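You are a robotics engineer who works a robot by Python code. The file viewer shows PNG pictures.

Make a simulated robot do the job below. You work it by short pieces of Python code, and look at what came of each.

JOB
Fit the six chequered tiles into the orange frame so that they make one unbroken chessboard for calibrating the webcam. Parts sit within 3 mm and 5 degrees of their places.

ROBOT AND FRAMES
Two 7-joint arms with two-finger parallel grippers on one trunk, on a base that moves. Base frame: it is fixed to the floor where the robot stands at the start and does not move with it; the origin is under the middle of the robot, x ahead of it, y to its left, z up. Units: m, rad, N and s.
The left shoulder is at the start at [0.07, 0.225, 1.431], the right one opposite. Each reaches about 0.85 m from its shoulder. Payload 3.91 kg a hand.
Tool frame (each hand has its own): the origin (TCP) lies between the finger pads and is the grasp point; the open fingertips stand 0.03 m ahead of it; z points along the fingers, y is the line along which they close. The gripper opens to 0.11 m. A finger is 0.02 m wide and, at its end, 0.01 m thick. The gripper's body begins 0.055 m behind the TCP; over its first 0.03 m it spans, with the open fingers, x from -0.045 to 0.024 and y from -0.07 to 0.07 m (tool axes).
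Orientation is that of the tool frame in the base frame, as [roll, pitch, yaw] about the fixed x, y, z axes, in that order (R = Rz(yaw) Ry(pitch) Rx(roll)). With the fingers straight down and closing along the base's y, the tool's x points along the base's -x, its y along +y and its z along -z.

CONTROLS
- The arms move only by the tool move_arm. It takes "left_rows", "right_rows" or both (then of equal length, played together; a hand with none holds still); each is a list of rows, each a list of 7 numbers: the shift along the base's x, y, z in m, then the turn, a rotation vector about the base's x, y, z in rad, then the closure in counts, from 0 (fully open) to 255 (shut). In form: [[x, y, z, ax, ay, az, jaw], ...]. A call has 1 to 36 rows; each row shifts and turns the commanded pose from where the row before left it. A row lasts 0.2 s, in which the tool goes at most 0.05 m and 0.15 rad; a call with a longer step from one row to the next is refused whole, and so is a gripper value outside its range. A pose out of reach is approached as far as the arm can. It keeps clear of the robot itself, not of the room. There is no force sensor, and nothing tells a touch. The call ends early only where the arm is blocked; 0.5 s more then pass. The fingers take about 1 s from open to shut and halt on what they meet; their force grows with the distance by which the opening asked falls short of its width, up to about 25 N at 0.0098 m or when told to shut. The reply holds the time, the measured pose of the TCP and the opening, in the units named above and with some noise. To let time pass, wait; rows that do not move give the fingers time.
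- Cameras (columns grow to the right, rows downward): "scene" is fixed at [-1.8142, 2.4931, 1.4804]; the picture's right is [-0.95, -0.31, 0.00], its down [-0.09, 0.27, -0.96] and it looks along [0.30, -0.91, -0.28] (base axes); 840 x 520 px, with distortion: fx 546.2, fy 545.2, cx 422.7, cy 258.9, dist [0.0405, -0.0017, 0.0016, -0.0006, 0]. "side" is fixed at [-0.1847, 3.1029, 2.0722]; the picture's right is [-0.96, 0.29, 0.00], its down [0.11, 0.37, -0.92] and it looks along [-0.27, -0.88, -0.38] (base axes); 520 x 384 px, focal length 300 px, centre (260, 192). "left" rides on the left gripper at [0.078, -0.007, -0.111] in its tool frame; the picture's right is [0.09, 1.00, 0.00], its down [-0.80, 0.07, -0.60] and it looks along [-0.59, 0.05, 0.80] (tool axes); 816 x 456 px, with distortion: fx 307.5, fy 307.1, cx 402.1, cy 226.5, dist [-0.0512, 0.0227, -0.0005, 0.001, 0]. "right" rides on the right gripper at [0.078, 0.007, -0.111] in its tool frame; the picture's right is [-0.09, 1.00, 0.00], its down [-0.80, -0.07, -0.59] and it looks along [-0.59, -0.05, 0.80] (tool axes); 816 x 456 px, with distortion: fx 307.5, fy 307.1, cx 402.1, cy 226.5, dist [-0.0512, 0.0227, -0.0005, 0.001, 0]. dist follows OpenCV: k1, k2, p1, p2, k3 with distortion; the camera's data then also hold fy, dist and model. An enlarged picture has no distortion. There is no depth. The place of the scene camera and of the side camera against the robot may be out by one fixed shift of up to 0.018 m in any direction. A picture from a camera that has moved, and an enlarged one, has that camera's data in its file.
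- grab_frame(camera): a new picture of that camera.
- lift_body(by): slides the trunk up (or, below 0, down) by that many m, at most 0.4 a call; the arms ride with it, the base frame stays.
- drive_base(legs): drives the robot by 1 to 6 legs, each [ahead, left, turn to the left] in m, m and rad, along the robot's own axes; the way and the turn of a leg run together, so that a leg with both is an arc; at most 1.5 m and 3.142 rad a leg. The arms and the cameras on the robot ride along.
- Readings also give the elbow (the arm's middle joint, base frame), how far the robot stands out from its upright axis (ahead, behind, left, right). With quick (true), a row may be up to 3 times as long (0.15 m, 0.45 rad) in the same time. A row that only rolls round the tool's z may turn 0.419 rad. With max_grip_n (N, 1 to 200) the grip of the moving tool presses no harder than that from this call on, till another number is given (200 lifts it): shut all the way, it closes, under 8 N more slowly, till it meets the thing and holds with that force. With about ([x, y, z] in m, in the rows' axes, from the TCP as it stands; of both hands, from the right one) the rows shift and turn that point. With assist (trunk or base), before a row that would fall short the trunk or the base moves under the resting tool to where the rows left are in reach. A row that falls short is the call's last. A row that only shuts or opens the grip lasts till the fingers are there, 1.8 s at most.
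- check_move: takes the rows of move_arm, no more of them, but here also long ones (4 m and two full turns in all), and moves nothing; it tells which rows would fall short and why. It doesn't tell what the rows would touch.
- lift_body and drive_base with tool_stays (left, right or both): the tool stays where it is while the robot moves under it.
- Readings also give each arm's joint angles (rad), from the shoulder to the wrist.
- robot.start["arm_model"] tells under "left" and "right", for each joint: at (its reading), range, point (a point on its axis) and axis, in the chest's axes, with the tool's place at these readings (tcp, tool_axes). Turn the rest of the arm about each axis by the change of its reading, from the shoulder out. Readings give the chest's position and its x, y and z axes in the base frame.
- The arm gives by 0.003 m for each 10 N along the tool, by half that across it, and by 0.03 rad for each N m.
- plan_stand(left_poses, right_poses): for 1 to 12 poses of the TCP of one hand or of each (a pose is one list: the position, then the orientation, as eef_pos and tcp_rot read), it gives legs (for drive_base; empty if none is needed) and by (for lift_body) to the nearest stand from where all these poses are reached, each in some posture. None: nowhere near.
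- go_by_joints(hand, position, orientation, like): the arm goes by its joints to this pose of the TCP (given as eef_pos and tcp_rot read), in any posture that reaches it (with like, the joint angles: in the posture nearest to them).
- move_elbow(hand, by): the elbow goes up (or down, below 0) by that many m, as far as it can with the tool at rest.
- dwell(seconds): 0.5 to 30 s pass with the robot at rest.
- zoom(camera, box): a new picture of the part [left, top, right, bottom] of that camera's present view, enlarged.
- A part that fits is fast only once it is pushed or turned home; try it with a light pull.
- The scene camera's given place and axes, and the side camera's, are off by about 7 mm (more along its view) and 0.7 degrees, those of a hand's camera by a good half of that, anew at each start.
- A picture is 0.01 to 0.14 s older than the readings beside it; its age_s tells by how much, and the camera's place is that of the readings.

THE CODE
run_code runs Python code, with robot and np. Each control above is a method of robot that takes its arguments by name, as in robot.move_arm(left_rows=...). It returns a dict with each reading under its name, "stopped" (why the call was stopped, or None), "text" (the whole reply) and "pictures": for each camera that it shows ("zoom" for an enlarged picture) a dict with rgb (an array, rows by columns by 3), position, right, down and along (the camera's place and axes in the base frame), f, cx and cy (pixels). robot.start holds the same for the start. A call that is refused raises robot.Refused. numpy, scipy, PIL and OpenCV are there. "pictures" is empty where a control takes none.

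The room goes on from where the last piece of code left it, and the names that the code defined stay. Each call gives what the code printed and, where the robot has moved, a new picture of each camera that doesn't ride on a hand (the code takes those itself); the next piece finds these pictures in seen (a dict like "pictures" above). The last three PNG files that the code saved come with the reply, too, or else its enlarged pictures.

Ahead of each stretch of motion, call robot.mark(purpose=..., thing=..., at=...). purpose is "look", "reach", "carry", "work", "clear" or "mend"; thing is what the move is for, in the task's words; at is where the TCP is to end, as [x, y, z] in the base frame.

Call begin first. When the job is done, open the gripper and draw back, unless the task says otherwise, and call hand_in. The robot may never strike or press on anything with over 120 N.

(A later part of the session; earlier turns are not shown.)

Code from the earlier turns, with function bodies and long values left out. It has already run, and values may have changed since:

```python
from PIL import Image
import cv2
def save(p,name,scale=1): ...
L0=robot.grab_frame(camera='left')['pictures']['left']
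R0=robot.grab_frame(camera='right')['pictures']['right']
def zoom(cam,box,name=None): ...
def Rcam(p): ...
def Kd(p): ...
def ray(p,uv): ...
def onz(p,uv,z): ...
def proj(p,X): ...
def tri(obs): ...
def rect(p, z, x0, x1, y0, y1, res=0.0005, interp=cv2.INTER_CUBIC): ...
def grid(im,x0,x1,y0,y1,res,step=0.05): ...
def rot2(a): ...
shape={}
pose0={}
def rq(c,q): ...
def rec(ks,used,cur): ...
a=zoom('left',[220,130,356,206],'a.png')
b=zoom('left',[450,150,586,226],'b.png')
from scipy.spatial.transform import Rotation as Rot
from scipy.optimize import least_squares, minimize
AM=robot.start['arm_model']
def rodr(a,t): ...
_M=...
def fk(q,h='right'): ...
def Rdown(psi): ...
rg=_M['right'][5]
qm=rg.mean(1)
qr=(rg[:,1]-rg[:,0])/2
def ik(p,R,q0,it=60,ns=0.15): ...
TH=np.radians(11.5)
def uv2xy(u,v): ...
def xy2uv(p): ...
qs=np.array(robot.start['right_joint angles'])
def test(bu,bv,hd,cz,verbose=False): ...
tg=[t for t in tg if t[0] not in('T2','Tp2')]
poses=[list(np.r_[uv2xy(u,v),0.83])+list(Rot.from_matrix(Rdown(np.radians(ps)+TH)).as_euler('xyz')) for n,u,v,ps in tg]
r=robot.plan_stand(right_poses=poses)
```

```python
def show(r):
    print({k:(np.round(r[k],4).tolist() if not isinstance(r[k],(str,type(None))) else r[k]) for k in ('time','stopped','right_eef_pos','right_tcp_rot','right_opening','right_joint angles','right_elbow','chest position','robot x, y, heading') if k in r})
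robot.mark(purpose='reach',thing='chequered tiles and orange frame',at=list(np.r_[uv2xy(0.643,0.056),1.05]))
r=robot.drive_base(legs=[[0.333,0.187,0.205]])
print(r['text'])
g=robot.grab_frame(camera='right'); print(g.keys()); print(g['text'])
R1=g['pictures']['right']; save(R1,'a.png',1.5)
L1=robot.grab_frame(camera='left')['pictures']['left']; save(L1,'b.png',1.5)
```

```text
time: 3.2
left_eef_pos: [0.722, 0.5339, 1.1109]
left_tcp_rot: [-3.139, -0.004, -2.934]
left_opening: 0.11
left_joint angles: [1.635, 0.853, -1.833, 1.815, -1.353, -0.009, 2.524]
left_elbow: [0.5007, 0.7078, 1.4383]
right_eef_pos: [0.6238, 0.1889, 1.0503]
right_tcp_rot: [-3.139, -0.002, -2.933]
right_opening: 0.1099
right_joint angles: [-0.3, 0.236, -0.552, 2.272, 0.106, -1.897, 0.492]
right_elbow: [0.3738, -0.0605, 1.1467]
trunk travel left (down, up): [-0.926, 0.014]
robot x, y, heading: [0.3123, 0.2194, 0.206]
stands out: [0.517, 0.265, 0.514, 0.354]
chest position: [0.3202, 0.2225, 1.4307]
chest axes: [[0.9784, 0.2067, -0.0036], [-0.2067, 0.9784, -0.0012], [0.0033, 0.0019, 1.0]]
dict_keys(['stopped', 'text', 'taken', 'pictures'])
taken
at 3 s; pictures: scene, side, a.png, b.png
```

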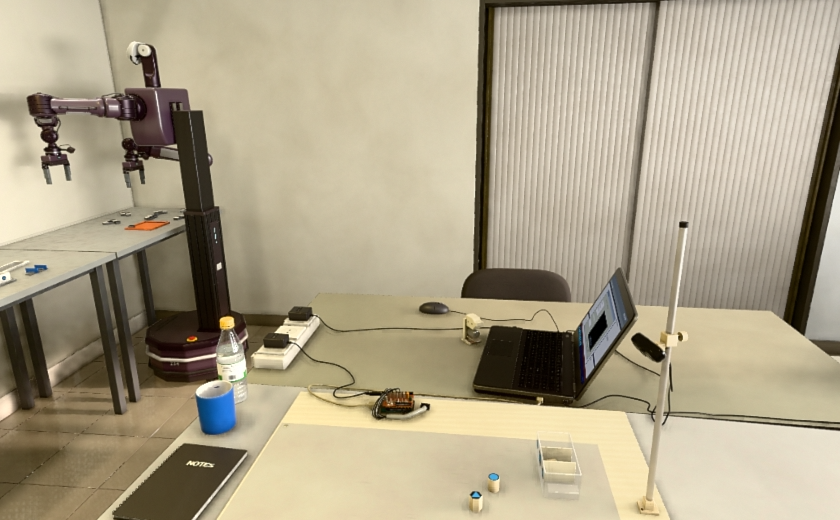

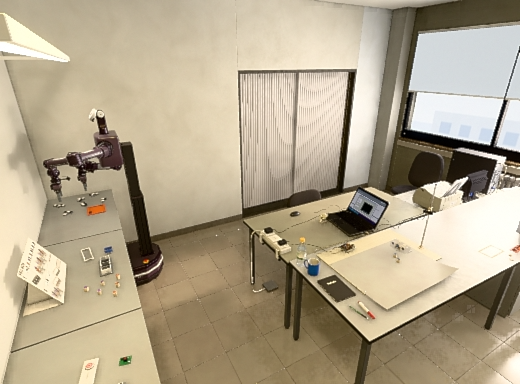

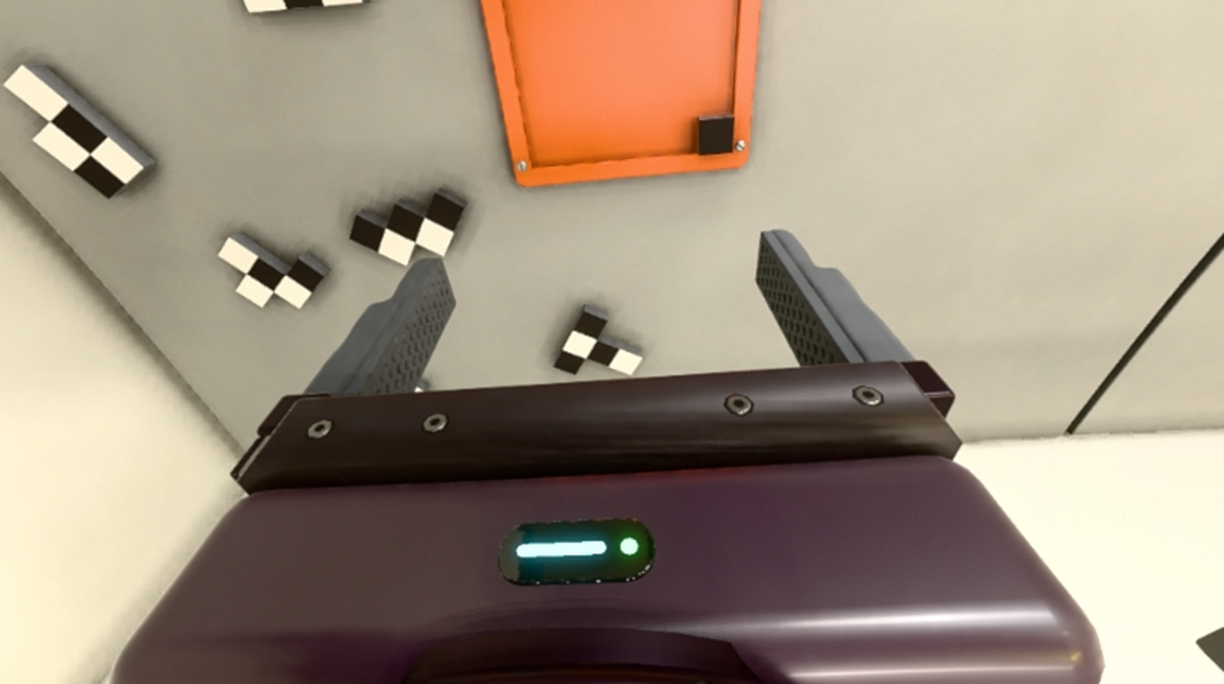

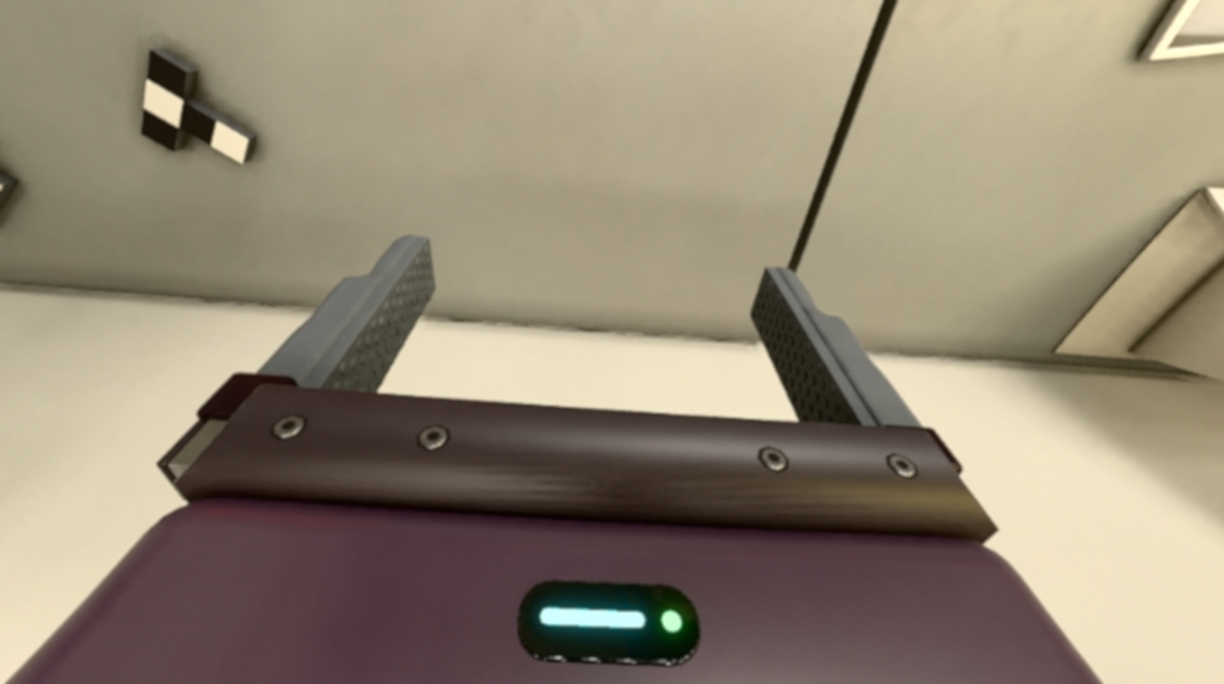

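```python
r1=r
for i in range(4):
    p=robot.grab_frame(camera='right')['pictures']['right']; print(p['position'],p['right'],p['down'],p['along'],p['age_s'])
def zc(cam,cx,cy,m=6,name=None):
    w=816/m/2;h=456/m/2
    cx=min(max(cx,w),816-w);cy=min(max(cy,h),456-h)
    return zoom(cam,[int(round(cx-w)),int(round(cy-h)),int(round(cx+w)),int(round(cy+h))],name)
A1=zc('right',465,88,6,'a.png');A2=zc('right',272,150,6,'b.png');A3=zc('right',182,180,6,'c.png')
for p in (A1,A2,A3): print({k:v for k,v in p.items() if k!='rgb'},p['rgb'].shape)
```

```text
[0.545  0.1805 1.1615] [-0.1191  0.9929 -0.0031] [0.8004 0.0979 0.5914] [ 0.5876  0.068  -0.8063] 0.022
[0.545  0.1805 1.1615] [-0.1191  0.9929 -0.0031] [0.8004 0.0979 0.5914] [ 0.5876  0.068  -0.8063] 0.022
[0.545  0.1805 1.1615] [-0.1191  0.9929 -0.0031] [0.8004 0.0979 0.5914] [ 0.5876  0.068  -0.8063] 0.022
[0.545  0.1805 1.1615] [-0.1191  0.9929 -0.0031] [0.8004 0.0979 0.5914] [ 0.5876  0.068  -0.8063] 0.022
{'position': array([0.545 , 0.1805, 1.1615]), 'right': array([-0.1191,  0.9929, -0.0031]), 'down': array([0.8004, 0.0979, 0.5914]), 'along': array([ 0.5876,  0.068 , -0.8063]), 'f': 1761.6, 'cx': 41.3, 'cy': 1032.0, 'age_s': 0.022} (453, 816, 3)
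{'position': array([0.545 , 0.1805, 1.1615]), 'right': array([-0.1191,  0.9929, -0.0031]), 'down': array([0.8004, 0.0979, 0.5914]), 'along': array([ 0.5876,  0.068 , -0.8063]), 'f': 1771.0, 'cx': 1171.9, 'cy': 675.2, 'age_s': 0.022} (453, 816, 3)
{'position': array([0.545 , 0.1805, 1.1615]), 'right': array([-0.1191,  0.9929, -0.0031]), 'down': array([0.8004, 0.0979, 0.5914]), 'along': array([ 0.5876,  0.068 , -0.8063]), 'f': 1750.5, 'cx': 1693.0, 'cy': 498.3, 'age_s': 0.022} (453, 816, 3)
at 3 s; pictures: a.png, b.png, c.png
```

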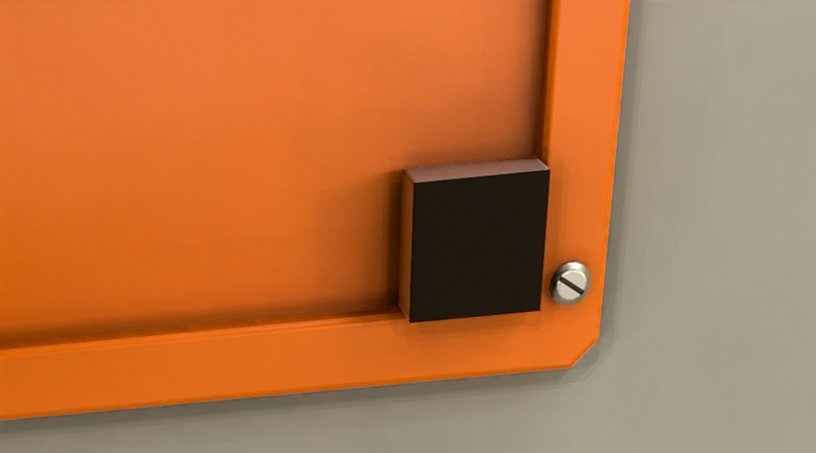

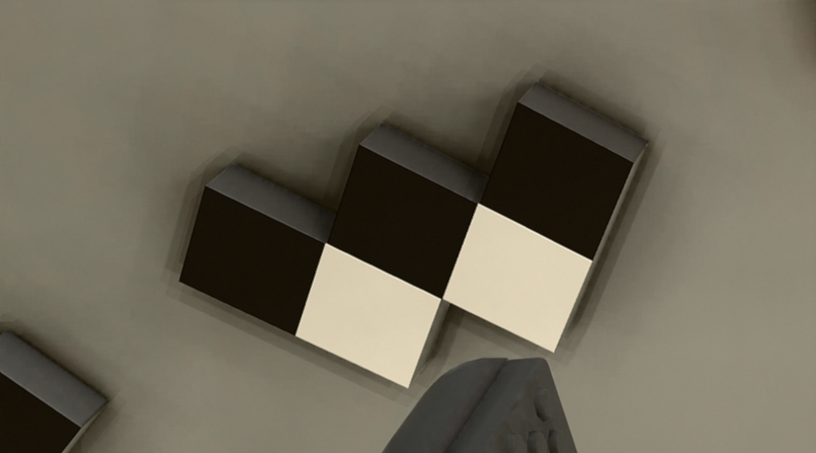

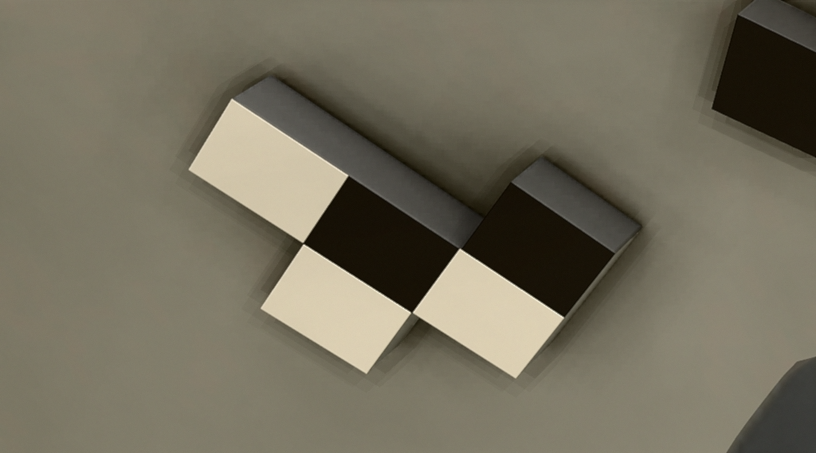

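```python
from scipy.ndimage import map_coordinates, gaussian_filter
PIT=0.025
def T4(R=np.eye(3),t=(0,0,0)):
    T=np.eye(4);T[:3,:3]=R;T[:3,3]=t;return T
def Tz(x,y,z,a): return T4(Rot.from_euler('z',a).as_matrix(),(x,y,z))
def Tv(v): return T4(Rot.from_rotvec(v[3:6]).as_matrix(),v[:3])
def ap(T,X): return np.asarray(X,float).reshape(-1,3)@T[:3,:3].T+T[:3,3]
inv=np.linalg.inv
def Tcam(p):
    U,_,V=np.linalg.svd(Rcam(p).T); return T4(U@V,p['position'])
def gray(p):
    if 'g' not in p: p['g']=gaussian_filter(np.asarray(p['rgb'],float).mean(2),0.7)
    return p['g']
def projc(p,Xc):
    K,d=Kd(p)
    x=Xc[:,0]/Xc[:,2]; y=Xc[:,1]/Xc[:,2]; r2=x*x+y*y
    k=1+d[0]*r2+d[1]*r2*r2
    return np.c_[K[0,0]*(x*k+2*d[2]*x*y+d[3]*(r2+2*x*x))+K[0,2],K[1,1]*(y*k+d[2]*(r2+2*y*y)+2*d[3]*x*y)+K[1,2]]
def samp(img,uv): return map_coordinates(img,[uv[...,1],uv[...,0]],order=1,mode='nearest')
shape['#']=[(0,0,1)]
def tile_edges(k):
    s={(a,b):c for a,b,c in shape[k]};E=[]
    for (a,b),c in s.items():
        for d in ((1,0),(0,1),(-1,0),(0,-1)):
            nb=(a+d[0],b+d[1]); 
            if nb in s and c==1: continue
            E.append((np.array([(a+d[0]/2)*PIT,(b+d[1]/2)*PIT,0]),np.array([d[0],d[1],0.]),nb not in s,c))
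    return E
def zoom_on(cam,p,X,pad=8,maxm=6):
    uv=proj(p,X); lo=uv.min(0)-pad; hi=uv.max(0)+pad
    c=(lo+hi)/2; w=max(hi[0]-lo[0],(hi[1]-lo[1])*816/456,816/maxm)
    return zc(cam,c[0],c[1],max(816/w,1.01))
def tile_pts(k,m=0.5):
    return np.array([[(a+i*m)*PIT,(b+j*m)*PIT,0] for a,b,c in shape[k] for i in(-1,1) for j in (-1,1)])
def coarse(p,k,Tco,rng=0.012,rang=8,step=0.002):
    # Tco: tile in camera frame
    G=gaussian_filter(gray(p),1.5); o=np.linspace(-0.44,0.44,6)
    P=np.array([[(a+i)*PIT,(b+j)*PIT,0] for a,b,c in shape[k] for i in o for j in o]); S=np.array([1-2*c for a,b,c in shape[k] for i in o for j in o])
    cen=P.mean(0)
    def Tx(v): return Tco@T4(t=cen)@Tz(v[0],v[1],0,v[2])@T4(t=-cen)
    def sc(v): return -(samp(G,projc(p,ap(Tx(v),P)))*(S-S.mean())).mean()
    best=min(((sc((x,y,a)),(x,y,a)) for x in np.arange(-rng,rng+1e-6,step) for y in np.arange(-rng,rng+1e-6,step) for a in np.radians(np.arange(-rang,rang+.1,2))))
    v=minimize(lambda v:sc(v*[.001,.001,.02]),np.array(best[1])/[.001,.001,.02],method='Nelder-Mead',options=dict(xatol=.02,fatol=1e-3,initial_simplex=np.array(best[1])/[.001,.001,.02]+np.vstack([np.zeros(3),np.eye(3)]))).x*[.001,.001,.02]
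    return Tx(v)
def edge_find(p,G,Tco,X,n,sign,w,ming):
    # X points, n normals in the object's frame; sign: +1 brighter outward, -1 darker outward, 0 any
    tdir=np.cross(n,[0,0,1.]); 
    u=projc(p,ap(Tco,X)); ut=projc(p,ap(Tco,X+1e-3*tdir))-u; un=projc(p,ap(Tco,X+1e-3*n))-u
    ut/=np.linalg.norm(ut,axis=1,keepdims=True); nn=np.c_[ut[:,1],-ut[:,0]]; nn*=np.sign((nn*un).sum(1))[:,None]
    s=np.arange(-w-1,w+1.01,0.25); out=np.full((len(X),2),np.nan); gg=np.zeros(len(X))
    pr=sum(samp(G,u[:,None]+s[None,:,None]*nn[:,None]+t*ut[:,None]) for t in(-2,-1,0,1,2))/5
    D=(pr[:,4:]-pr[:,:-4]); sd=s[2:-2]
    for i in range(len(X)):
        d=D[i]*sign[i] if sign[i] else np.abs(D[i]); j=d.argmax()
        if j<2 or j>len(d)-3 or d[j]<ming[i]: continue
        if not(3<u[i,0]<G.shape[1]-4 and 3<u[i,1]<G.shape[0]-4): continue
        a=max(j-6,0);b=min(j+7,len(d)); ww=np.clip(d[a:b]-0.5*d[j],0,None)
        out[i]=u[i]+nn[i]*(ww@sd[a:b]/ww.sum()); gg[i]=d[j]
    return out,nn,gg
def meas_tile(p,k,Tco,g,w=5,ns=7):
    X=[];N=[];O=[];C=[]
    for m,n,o,c in tile_edges(k):
        t=np.cross(n,[0,0,1.])
        for s in np.linspace(-0.38,0.38,ns)*PIT: X.append(m+s*t);N.append(n);O.append(o);C.append(c)
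    X,N,O,C=map(np.array,(X,N,O,C)); sg=2*C-1
    uv,nn,gg=edge_find(p,gray(p),Tco,X-g*N*O[:,None],N,sg,w,np.where(C==1,3,10))
    ok=np.isfinite(uv[:,0])
    # the inside has to have the cell's colour
    ins=samp(gray(p),projc(p,ap(Tco,X-0.0025*N))); wl=np.percentile(ins[C==0],80) if (C==0).any() else 200; bl=np.percentile(ins[C==1],30)
    ok&=np.where(C==0,ins>wl-0.25*(wl-bl),ins<bl+0.12*(wl-bl))
    return dict(p=p,k=k,X=X[ok],N=N[ok],O=O[ok],C=C[ok],uv=uv[ok],nn=nn[ok],gg=gg[ok])
def res_tile(M,Tco,g,bias=0):
    X=M['X']-g*M['N']*M['O'][:,None]
    u=projc(M['p'],ap(Tco,X)); t=projc(M['p'],ap(Tco,X+1e-3*np.cross(M['N'],[0,0,1.])))-u
    t/=np.linalg.norm(t,axis=1,keepdims=True); nn=np.c_[t[:,1],-t[:,0]]; nn*=np.sign((nn*M['nn']).sum(1))[:,None]
    return ((M['uv']-u)*nn).sum(1)-bias*(1-2*M['C'])
def fit_tile(p,k,Tco,g=0.0004,dof=(0,1,2,5),freeg=True,ws=(8,4,3)):
    bias=0
    for w in ws:
        M=meas_tile(p,k,Tco,g,w)
        def un(x):
            v=np.zeros(6);v[list(dof)]=x[:len(dof)];return Tco@Tv(v),(x[-2] if freeg else g),x[-1]
        s=least_squares(lambda x:np.r_[res_tile(M,*un(x)),0.3*x[-1],1e-3*x[-2]],np.r_[np.zeros(len(dof)),g,bias],loss='soft_l1',f_scale=0.4,x_scale=np.r_[np.full(len(dof),1e-3),1e-3,1])
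        Tco,g,bias=un(s.x)
    return Tco,g,bias,M,np.median(np.abs(s.fun))
def overlay(p,items,name=None,scale=1):
    im=np.asarray(p['rgb']).astype(np.uint8).copy()
    if scale!=1: im=cv2.resize(im,None,fx=scale,fy=scale,interpolation=cv2.INTER_CUBIC)
    for uv,col in items:
        for q in uv:
            if np.isfinite(q).all() and abs(q).max()<5000: cv2.circle(im,(int(round((q[0]+.5)*scale*16-8)),int(round((q[1]+.5)*scale*16-8))),20,col,-1,cv2.LINE_AA,4)
    if name: Image.fromarray(im).save(name)
    return im
V1={}
ZT=0.815
for k in 'FWPT':
    T0=Tz(*pose0[k][0],ZT,pose0[k][1])
    Tco=coarse(R1,k,inv(Tcam(R1))@T0,rng=0.024,step=0.003)
    p=zoom_on('right',R1,ap(Tcam(R1)@Tco,tile_pts(k)))
    Tco=coarse(p,k,Tco,rng=0.002,rang=2)
    Tco,g,b,M,e=fit_tile(p,k,Tco)
    Tw=Tcam(R1)@Tco; V1[k]=(M,Tco)
    print(k,np.round(Tw[:3,3],4),np.degrees(np.arctan2(Tw[1,0],Tw[0,0])).round(2),'g',round(g*1000,3),'bias',round(b,2),len(M['X']),round(e,3))
    if k in 'FWP': overlay(p,[(M['uv'],(255,0,0))],{'F':'a','W':'b','P':'c'}[k]+'.png')
```

```text
F [ 0.7658 -0.0596  0.8069] -40.16 g 0.228 bias 0.17 112 0.103
W [0.6936 0.0691 0.8068] -23.84 g 0.208 bias 0.14 112 0.064
P [ 0.6806 -0.1772  0.8076] 36.65 g 0.222 bias 0.23 105 0.08
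T [0.8285 0.2357 0.8066] -19.03 g 0.216 bias 0.15 112 0.146
at 3 s; pictures: a.png, b.png, c.png
```

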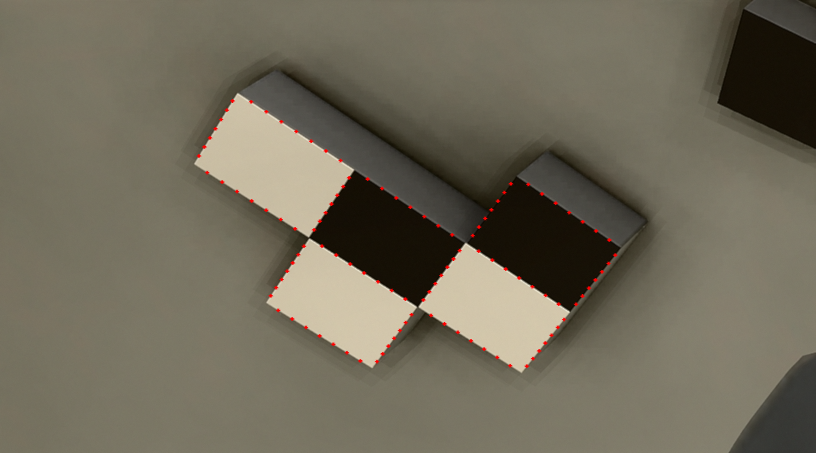

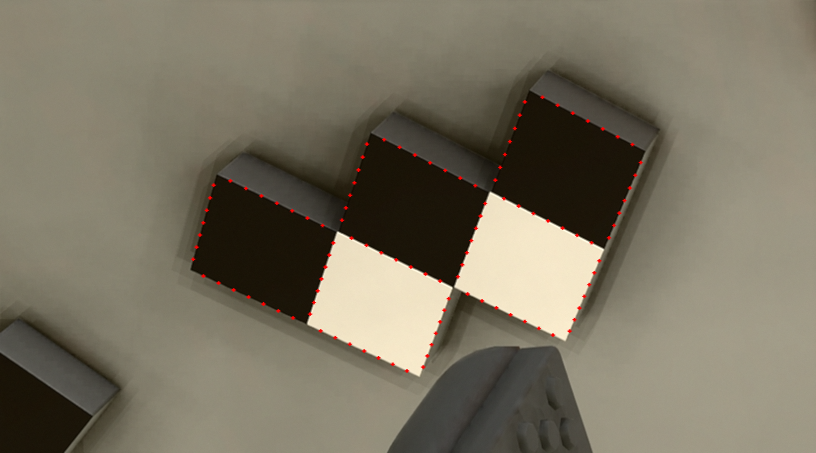

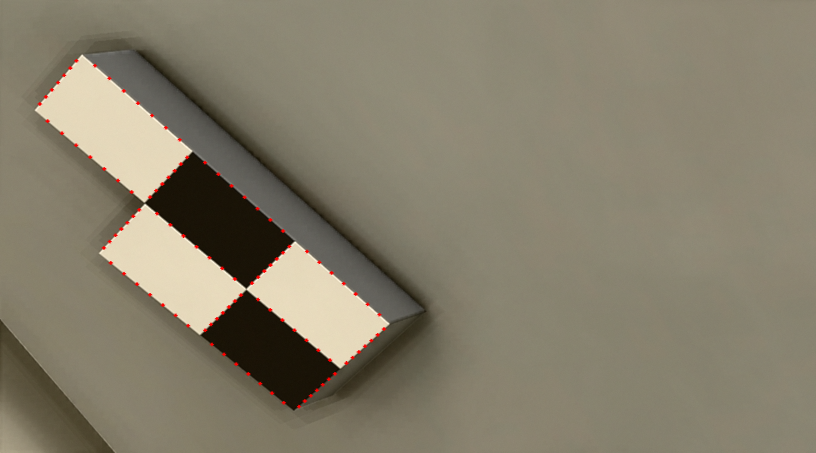

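```python
def vert(p,Xtop,uv):
    f=lambda h:(proj(p,Xtop-[0,0,h[0]])[0]-uv)
    s=least_squares(f,[0.015]);return round(s.x[0]*1000,2),np.round(s.fun,1)
pF=V1['F'][0]['p'];pP=V1['P'][0]['p'];pW=V1['W'][0]['p']
for p,a,b in[(pF,(238,93),(277,69)),(pF,(620,247),(647,221)),(pF,(517,177),(548,151)),(pP,(389,323),(426,311)),(pP,(82,55),(136,50)),(pW,(644,150),(659,129))]:
    print(vert(p,onz(p,[a],0.807)[0],b))
# block
top=[(414,182),(550,169),(540.5,310),(409.5,322)]
for z in (0.807,0.809,0.811,0.813):
    P=onz(A1,top,z);print(z,np.round(P[:,:2],4).tolist(),np.round(np.linalg.norm(P-np.roll(P,1,0),axis=1)*1000,2))
P=onz(A1,top,0.810)
print(vert(A1,P[0],(403,169)),vert(A1,P[1],(536,157)))
B1=zc('right',372,88,6);B2=zc('right',350,36,6);B3=zc('right',480,36,6)
B0=zoom('right',[310,0,520,130])
save(B1,'a.png',1.6);save(A1,'b.png',1.6)
S2=zoom('scene',[120,215,176,238]);print(S2['f']);save(S2,'c.png',1.5)
```

```text
(np.float64(12.9), array([0.3, 0.4]))
(np.float64(12.73), array([0.2, 0.2]))
(np.float64(13.13), array([0.4, 0.5]))
(np.float64(12.8), array([-0.1, -0.4]))
(np.float64(13.5), array([-0. , -0.5]))
(np.float64(12.56), array([-0.2, -0.1]))
0.807 [[0.6022, 0.2554], [0.5971, 0.2796], [0.6213, 0.2849], [0.6264, 0.2606]] [24.79 24.76 24.78 24.93]
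0.809 [[0.6019, 0.255], [0.5968, 0.2791], [0.6208, 0.2844], [0.626, 0.2601]] [24.65 24.62 24.64 24.79]
0.811 [[0.6015, 0.2546], [0.5965, 0.2785], [0.6204, 0.2838], [0.6255, 0.2597]] [24.51 24.48 24.5  24.65]
0.813 [[0.6012, 0.2541], [0.5962, 0.278], [0.62, 0.2832], [0.6251, 0.2592]] [24.37 24.34 24.36 24.51]
(np.float64(12.35), array([ 0.1, -0.1])) (np.float64(11.54), array([-0.1,  0.1]))
8442.6
at 3 s; pictures: a.png, b.png, c.png
```

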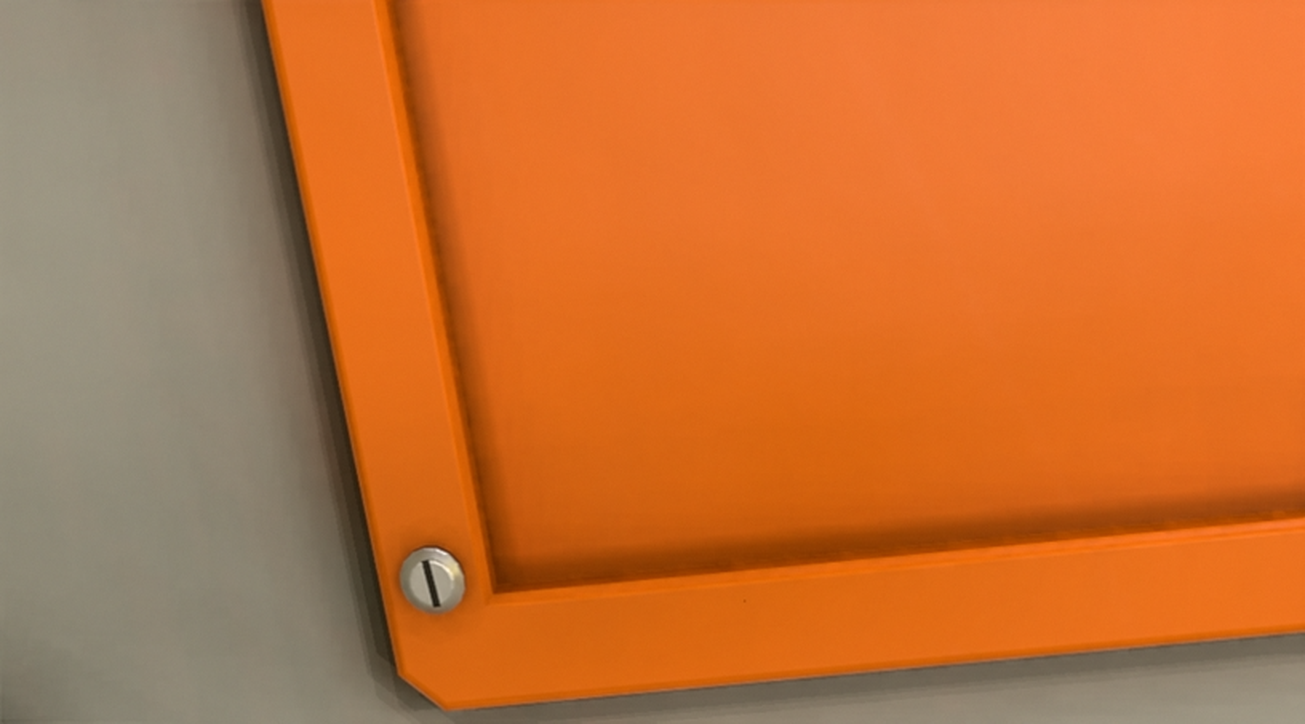

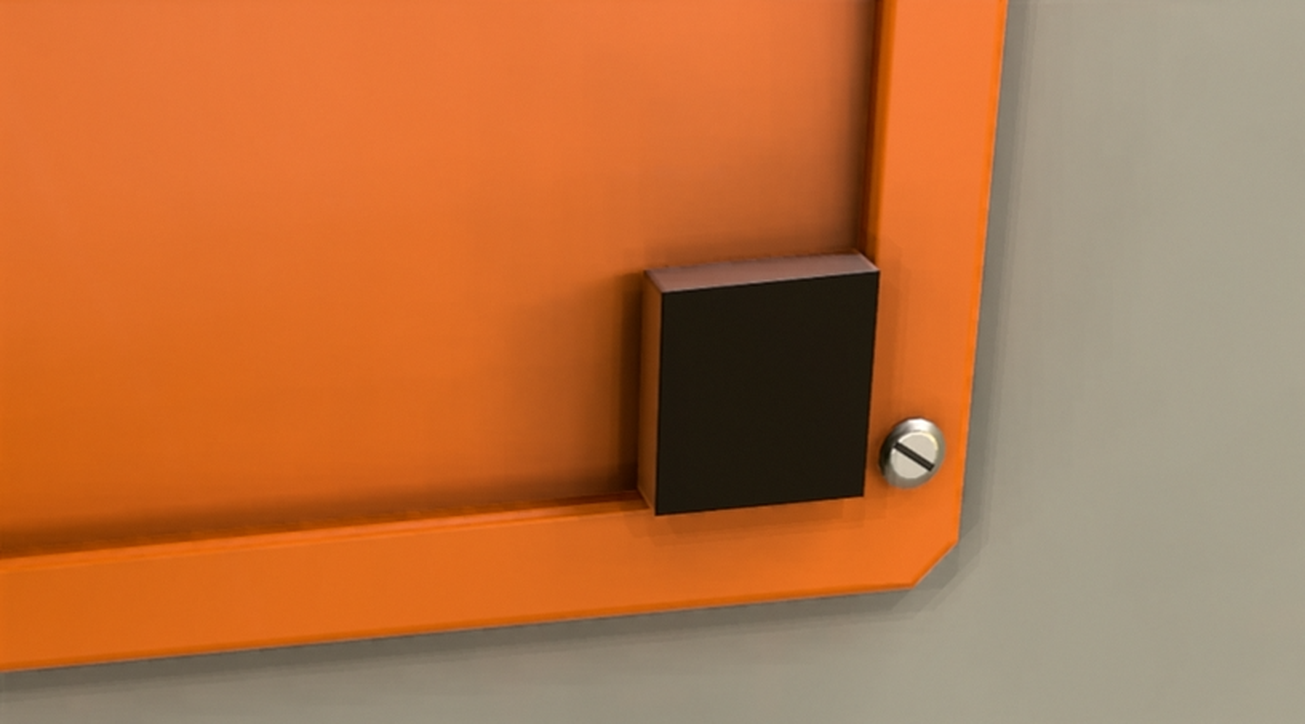

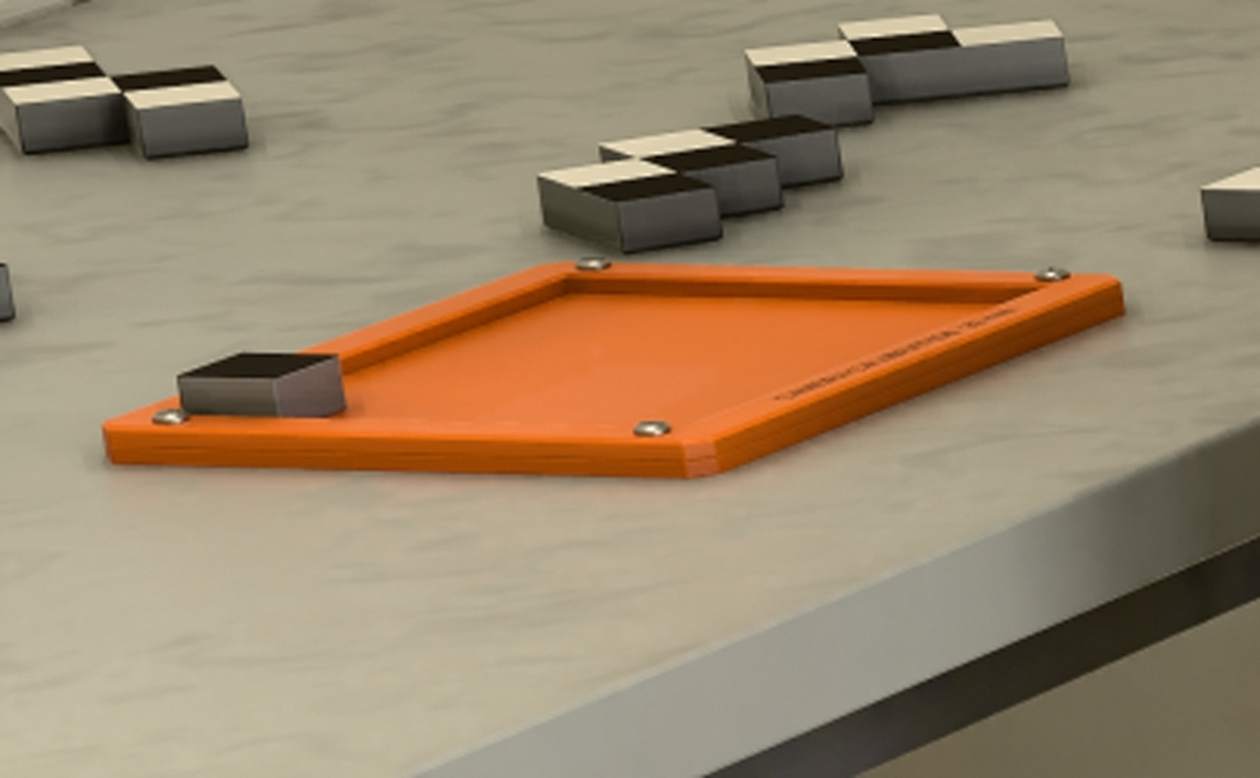

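```python
Tco=inv(Tcam(A1))@Tz(0.6113,0.2697,0.810,np.radians(12))
Tco,g,b,M,e=fit_tile(A1,'#',Tco,g=0.0002,freeg=False)
Tw=Tcam(A1)@Tco; print(Tw[:3,3],np.degrees(np.arctan2(Tw[1,0],Tw[0,0])),b,e,len(M['X']))
TB=Tw@T4(t=(-0.05,-0.0625,0))   # board centre at the level of the tile tops
print(TB)
def rectT(p,T,z,x0,x1,y0,y1,res):
    xs=np.arange(x1,x0,-res); ys=np.arange(y1,y0,-res)
    X,Y=np.meshgrid(xs,ys,indexing='ij')
    uv=proj(p,ap(T,np.c_[X.ravel(),Y.ravel(),np.full(X.size,z)])).reshape(X.shape+(2,)).astype(np.float32)
    return cv2.remap(np.asarray(p['rgb']).astype(np.uint8),uv[...,0],uv[...,1],cv2.INTER_CUBIC)
from PIL import ImageDraw
def plot(curves,name,x0,x1,W=1000,H=260):
    im=Image.new('RGB',(W,H*len(curves)),'white');d=ImageDraw.Draw(im)
    for n,(t,x,y) in enumerate(curves):
        for v in np.arange(np.ceil(x.min()),x.max()):
            c=(v-x.min())/(x.max()-x.min())*W; d.line([(c,n*H),(c,n*H+H-14)],fill=(220,220,220)); d.text((c-6,n*H+H-14),'%d'%v,fill='black')
        for ch,col in enumerate(('red','green','blue')):
            d.line([((a-x.min())/(x.max()-x.min())*W,n*H+H-14-b/255*(H-14)) for a,b in zip(x,y[:,ch])],fill=col)
        d.text((5,n*H+2),t,fill='black')
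    im.save(name)
def prof(p,T,z,axis,a0,a1,b0,b1):
    a=np.arange(a0,a1,0.05);b=np.linspace(b0,b1,40)
    A,B=np.meshgrid(a,b,indexing='ij');P=np.c_[A.ravel(),B.ravel()] if axis==0 else np.c_[B.ravel(),A.ravel()]
    uv=proj(p,ap(T,np.c_[P/1000,np.full(len(P),z)]))
    return a,np.stack([samp(np.asarray(p['rgb'],float)[...,c],uv).reshape(A.shape).mean(1) for c in range(3)],1)
plot([('far',)+prof(A1,TB,-0.008,0,56,80,20,40),('far2',)+prof(B1,TB,-0.008,0,56,80,-60,-40),('left',)+prof(A1,TB,-0.008,1,68,92,15,33),('right',)+prof(B1,TB,-0.008,1,-92,-68,15,33)],'a.png',0,0)
```

```text
[0.61183035 0.27008143 0.80678508] 12.044914538407724 -0.7202134324256996 0.09123853171393381 28
[[ 9.77984317e-01 -2.08678403e-01 -2.71194659e-17  5.75973530e-01]
 [ 2.08678403e-01  9.77984317e-01 -7.50557253e-18  1.98523486e-01]
 [ 1.20707428e-16 -4.78662415e-18  1.00000000e+00  8.06785077e-01]
 [ 0.00000000e+00  0.00000000e+00  0.00000000e+00  1.00000000e+00]]
at 3 s; pictures: a.png
```

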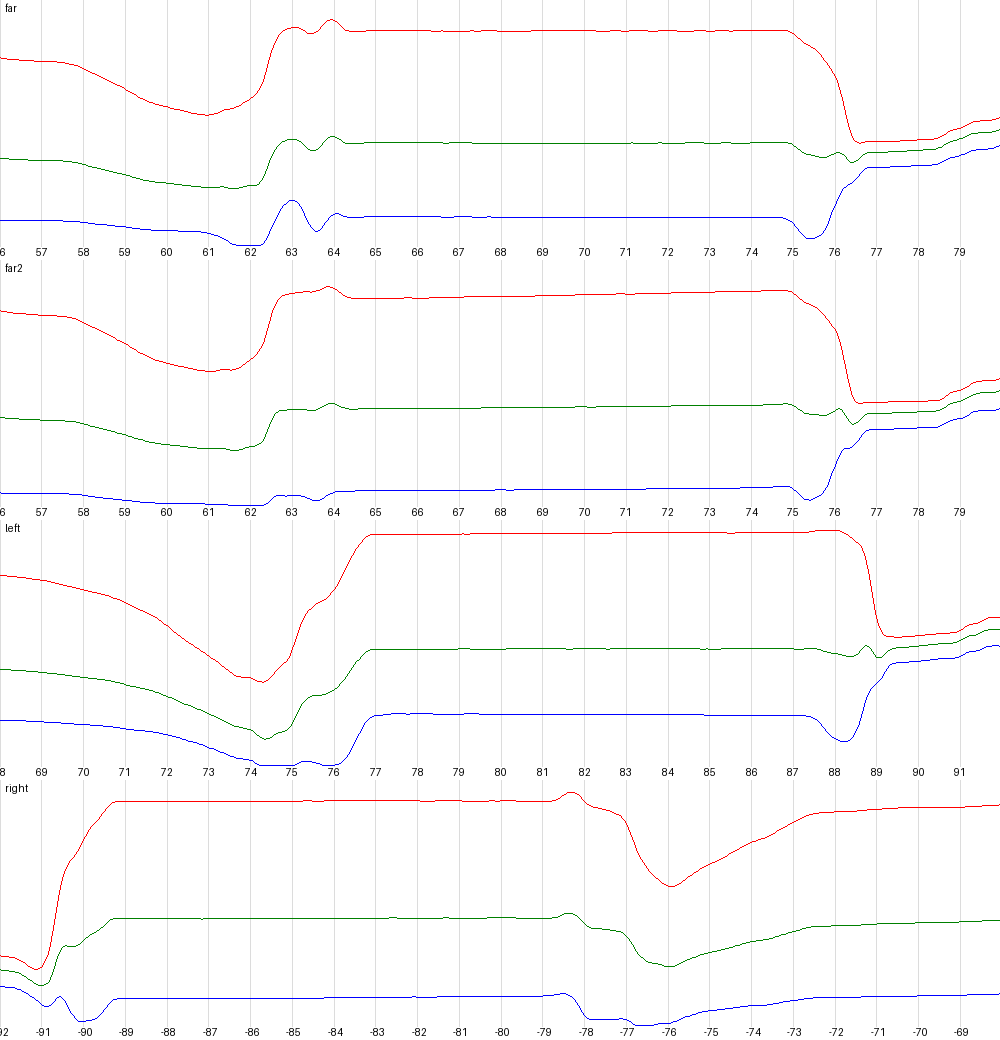

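```python
def Ttool(r,h='right'): return T4(Rot.from_euler('xyz',r[h+'_tcp_rot']).as_matrix(),r[h+'_eef_pos'])
print(r1['right_eef_pos'],r1['right_tcp_rot'],r1['right_opening'])
for rr,pp in((robot.start,R0),(r1,R1)):
    print(np.round(inv(Ttool(rr))@Tcam(pp),5))
FA=zc('right',285,190,6);FB=zc('right',520,172,6)
tips=np.array([[.01,-.055,.03],[-.01,-.055,.03],[.01,.055,.03],[-.01,.055,.03]])
overlay(FA,[(proj(FA,ap(Ttool(r1),tips)),(255,0,0))],'a.png',1.6)
overlay(FB,[(proj(FB,ap(Ttool(r1),tips)),(255,0,0))],'b.png',1.6)
print(proj(FA,ap(Ttool(r1),tips))[:2]*1.6,proj(FB,ap(Ttool(r1),tips))[2:]*1.6)
```

```text
[0.6238, 0.1889, 1.0503] [-3.139, -0.002, -2.933] 0.1099
[[-8.8340e-02 -8.0108e-01 -5.9200e-01  7.8900e-02]
 [ 9.9609e-01 -7.0530e-02 -5.3210e-02  5.9100e-03]
 [ 8.8000e-04 -5.9439e-01  8.0418e-01 -1.1120e-01]
 [ 0.0000e+00  0.0000e+00  0.0000e+00  1.0000e+00]]
[[-8.9070e-02 -8.0211e-01 -5.9050e-01  7.9050e-02]
 [ 9.9603e-01 -7.1530e-02 -5.3080e-02  7.8100e-03]
 [ 3.4000e-04 -5.9288e-01  8.0529e-01 -1.1106e-01]
 [ 0.0000e+00  0.0000e+00  0.0000e+00  1.0000e+00]]
[[737.38905651 277.00031177]
 [839.03550873 578.74296556]] [[542.98257798 281.31980898]
 [501.71917432 605.40648916]]
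at 3 s; pictures: a.png, b.png
```

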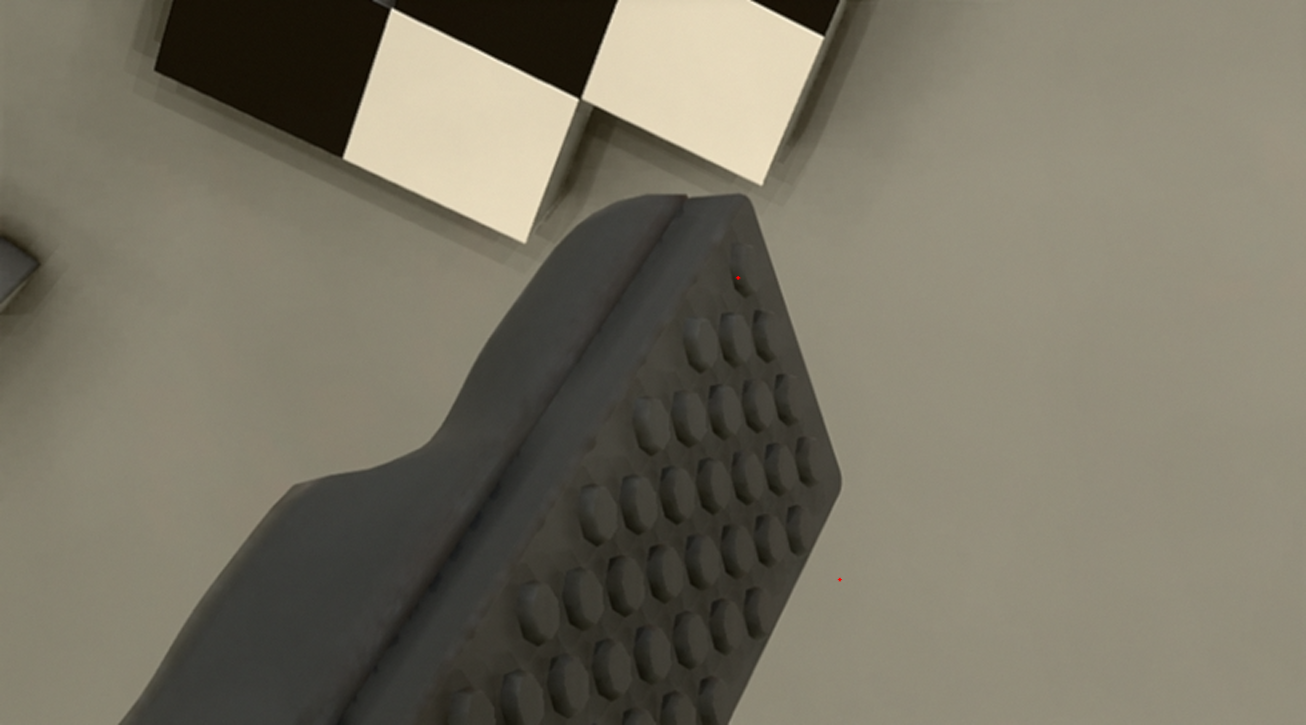

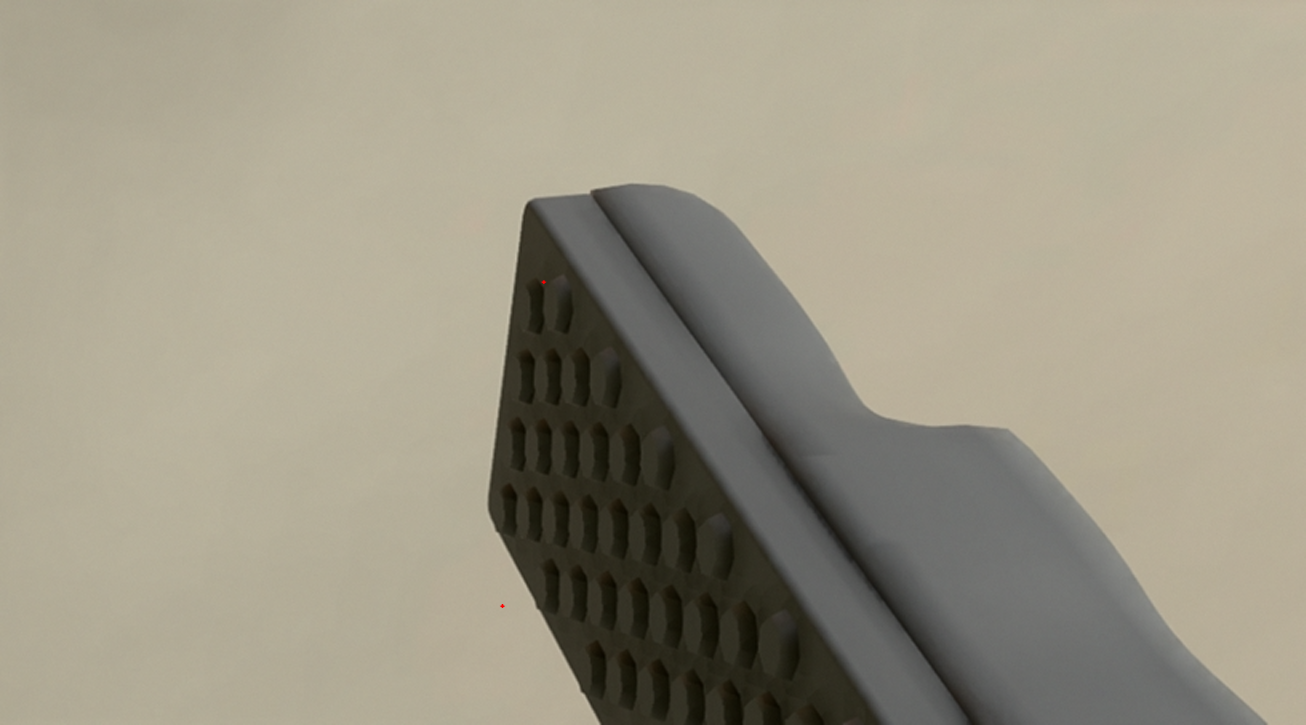

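```python
def yaw_of(T): return np.arctan2(T[1,0],T[0,0])
def psi_of(T): return np.arctan2(-T[1,0],-T[0,0])
def wrap(a): return (a+np.pi)%(2*np.pi)-np.pi
def jaw(w): return float(np.clip(255*(1-w/0.11),0,255))
def bez(P,s):
    P=np.array(P,float)
    from math import comb
    n=len(P)-1
    return sum(comb(n,i)*((1-s)**(n-i)*s**i)[:,None]*P[i] for i in range(n+1))
def path_rows(D,dpsi,j0,j1,js=(0.1,0.7),ts=(0,1),vmax=0.04,wmax=0.14,tilt=(0,0),ease=3,nmin=1):
    # D: Bezier control points relative to the start (first is 0)
    s=np.linspace(0,1,400); P=bez(D,s)
    f=np.clip((s-ts[0])/(ts[1]-ts[0]),0,1); A=f*dpsi
    c=np.r_[0,np.cumsum(np.maximum(np.linalg.norm(np.diff(P,axis=0),axis=1)/vmax,np.abs(np.diff(A))/wmax)+1e-9)]
    n=nmin
    while True:
        w=np.array([min(1,(i+1)/(ease+.5),(n-i)/(ease+.5)) for i in range(n)])
        if w.sum()>=c[-1]: break
        n+=1
    si=np.interp(np.r_[0,np.cumsum(w)/w.sum()]*c[-1],c,s)
    Pi=bez(D,si); fi=np.clip((si-ts[0])/(ts[1]-ts[0]),0,1)
    Rs=[Rot.from_rotvec(np.r_[tilt,0]*x)*Rot.from_euler('z',x*dpsi) for x in fi]
    J=j0+(j1-j0)*np.clip((si-js[0])/(js[1]-js[0]),0,1)
    return [[float(v) for v in np.r_[Pi[i+1]-Pi[i],(Rs[i+1]*Rs[i].inv()).as_rotvec(),round(J[i+1])]] for i in range(n)]
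LOG=[]
CMD=Ttool(r1).copy(); JAW=0
def run(rows,**kw):
    global CMD,JAW,last
    r=robot.move_arm(right_rows=rows,**kw)
    for w in rows:
        CMD=T4(Rot.from_rotvec(w[3:6]).as_matrix()@CMD[:3,:3],CMD[:3,3]+w[:3])
    JAW=rows[-1][6]; last=r; LOG.append((CMD.copy(),r)); show(r)
    Tm=Ttool(r); print('meas-cmd mm',np.round((Tm[:3,3]-CMD[:3,3])*1000,2),'mrad',np.round(Rot.from_matrix(Tm[:3,:3]@CMD[:3,:3].T).as_rotvec()*1000,1),'pics',list(r['pictures']))
    return r
TW={k:Tcam(R1)@V1[k][1] for k in V1}
gF=ap(TW['F'],[[PIT,-PIT,0]])[0]; print(gF)
goal=np.r_[gF[:2],0.895]; d=goal-CMD[:3,3]
rows=path_rows([[0,0,0],d*[0.6,0.6,0.2],d*[1,1,0.6],d],wrap(yaw_of(TW['F'])-psi_of(CMD)),0,jaw(0.092),ts=(0,0.85))
print(len(rows)); print(robot.check_move(right_rows=rows)['text'])
```

```text
[ 0.76877702 -0.09478896  0.80685066]
13
right hand would fall short: row 4, 5, 6, 7 (row 4: the arm would meet the robot's body; short by 0.008 m and 0.017 rad; another posture of the arm reaches the last pose; with assist the robot looks for a place from which the rows are in reach)
at 3 s; pictures: scene, side
```

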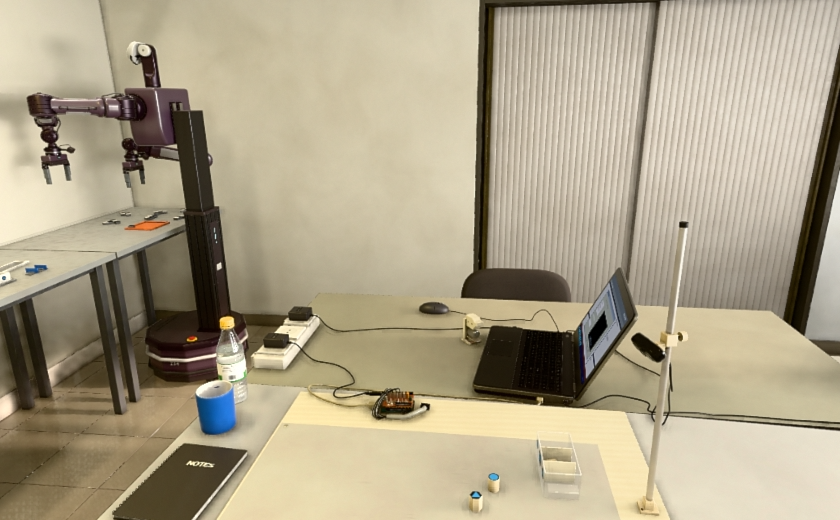

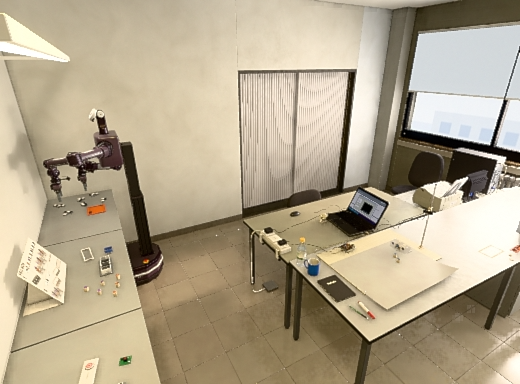

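```python
rows=path_rows([[0,0,0],d*[0.3,0.25,0.5],d*[0.8,0.8,0.85],d],wrap(yaw_of(TW['F'])-psi_of(CMD)),0,jaw(0.092),ts=(0.1,0.95))
t=robot.check_move(right_rows=rows)['text'];print(len(rows),t)
if 'fall short' not in t:
    robot.mark(purpose='reach',thing='F-shaped chequered tile',at=[float(gF[0]),float(gF[1]),0.83])
    r2=run(rows)
    R2=robot.grab_frame(camera='right')['pictures']['right']; save(R2,'a.png',1.5)
    print(np.round(inv(Ttool(r2))@Tcam(R2),5))
```

```text
12 every row is in reach
{'time': 7.4, 'stopped': None, 'right_eef_pos': [0.7655, -0.0982, 0.8946], 'right_tcp_rot': [-3.139, -0.006, 2.439], 'right_opening': 0.0924, 'right_joint angles': [-0.066, -0.052, 0.513, 1.59, 0.171, -1.508, 0.223], 'right_elbow': [0.4271, 0.0213, 1.1297], 'chest position': [0.3197, 0.2209, 1.4315], 'robot x, y, heading': [0.3124, 0.2194, 0.206]}
meas-cmd mm [-3.28 -3.41 -0.4 ] mrad [ 2.6  3.1 -1.6] pics []
[[-0.08556 -0.80012 -0.59371  0.07776]
 [ 0.99633 -0.06953 -0.04988  0.00717]
 [-0.00137 -0.5958   0.80313 -0.11415]
 [ 0.       0.       0.       1.     ]]
at 7 s; pictures: scene, side, a.png
```

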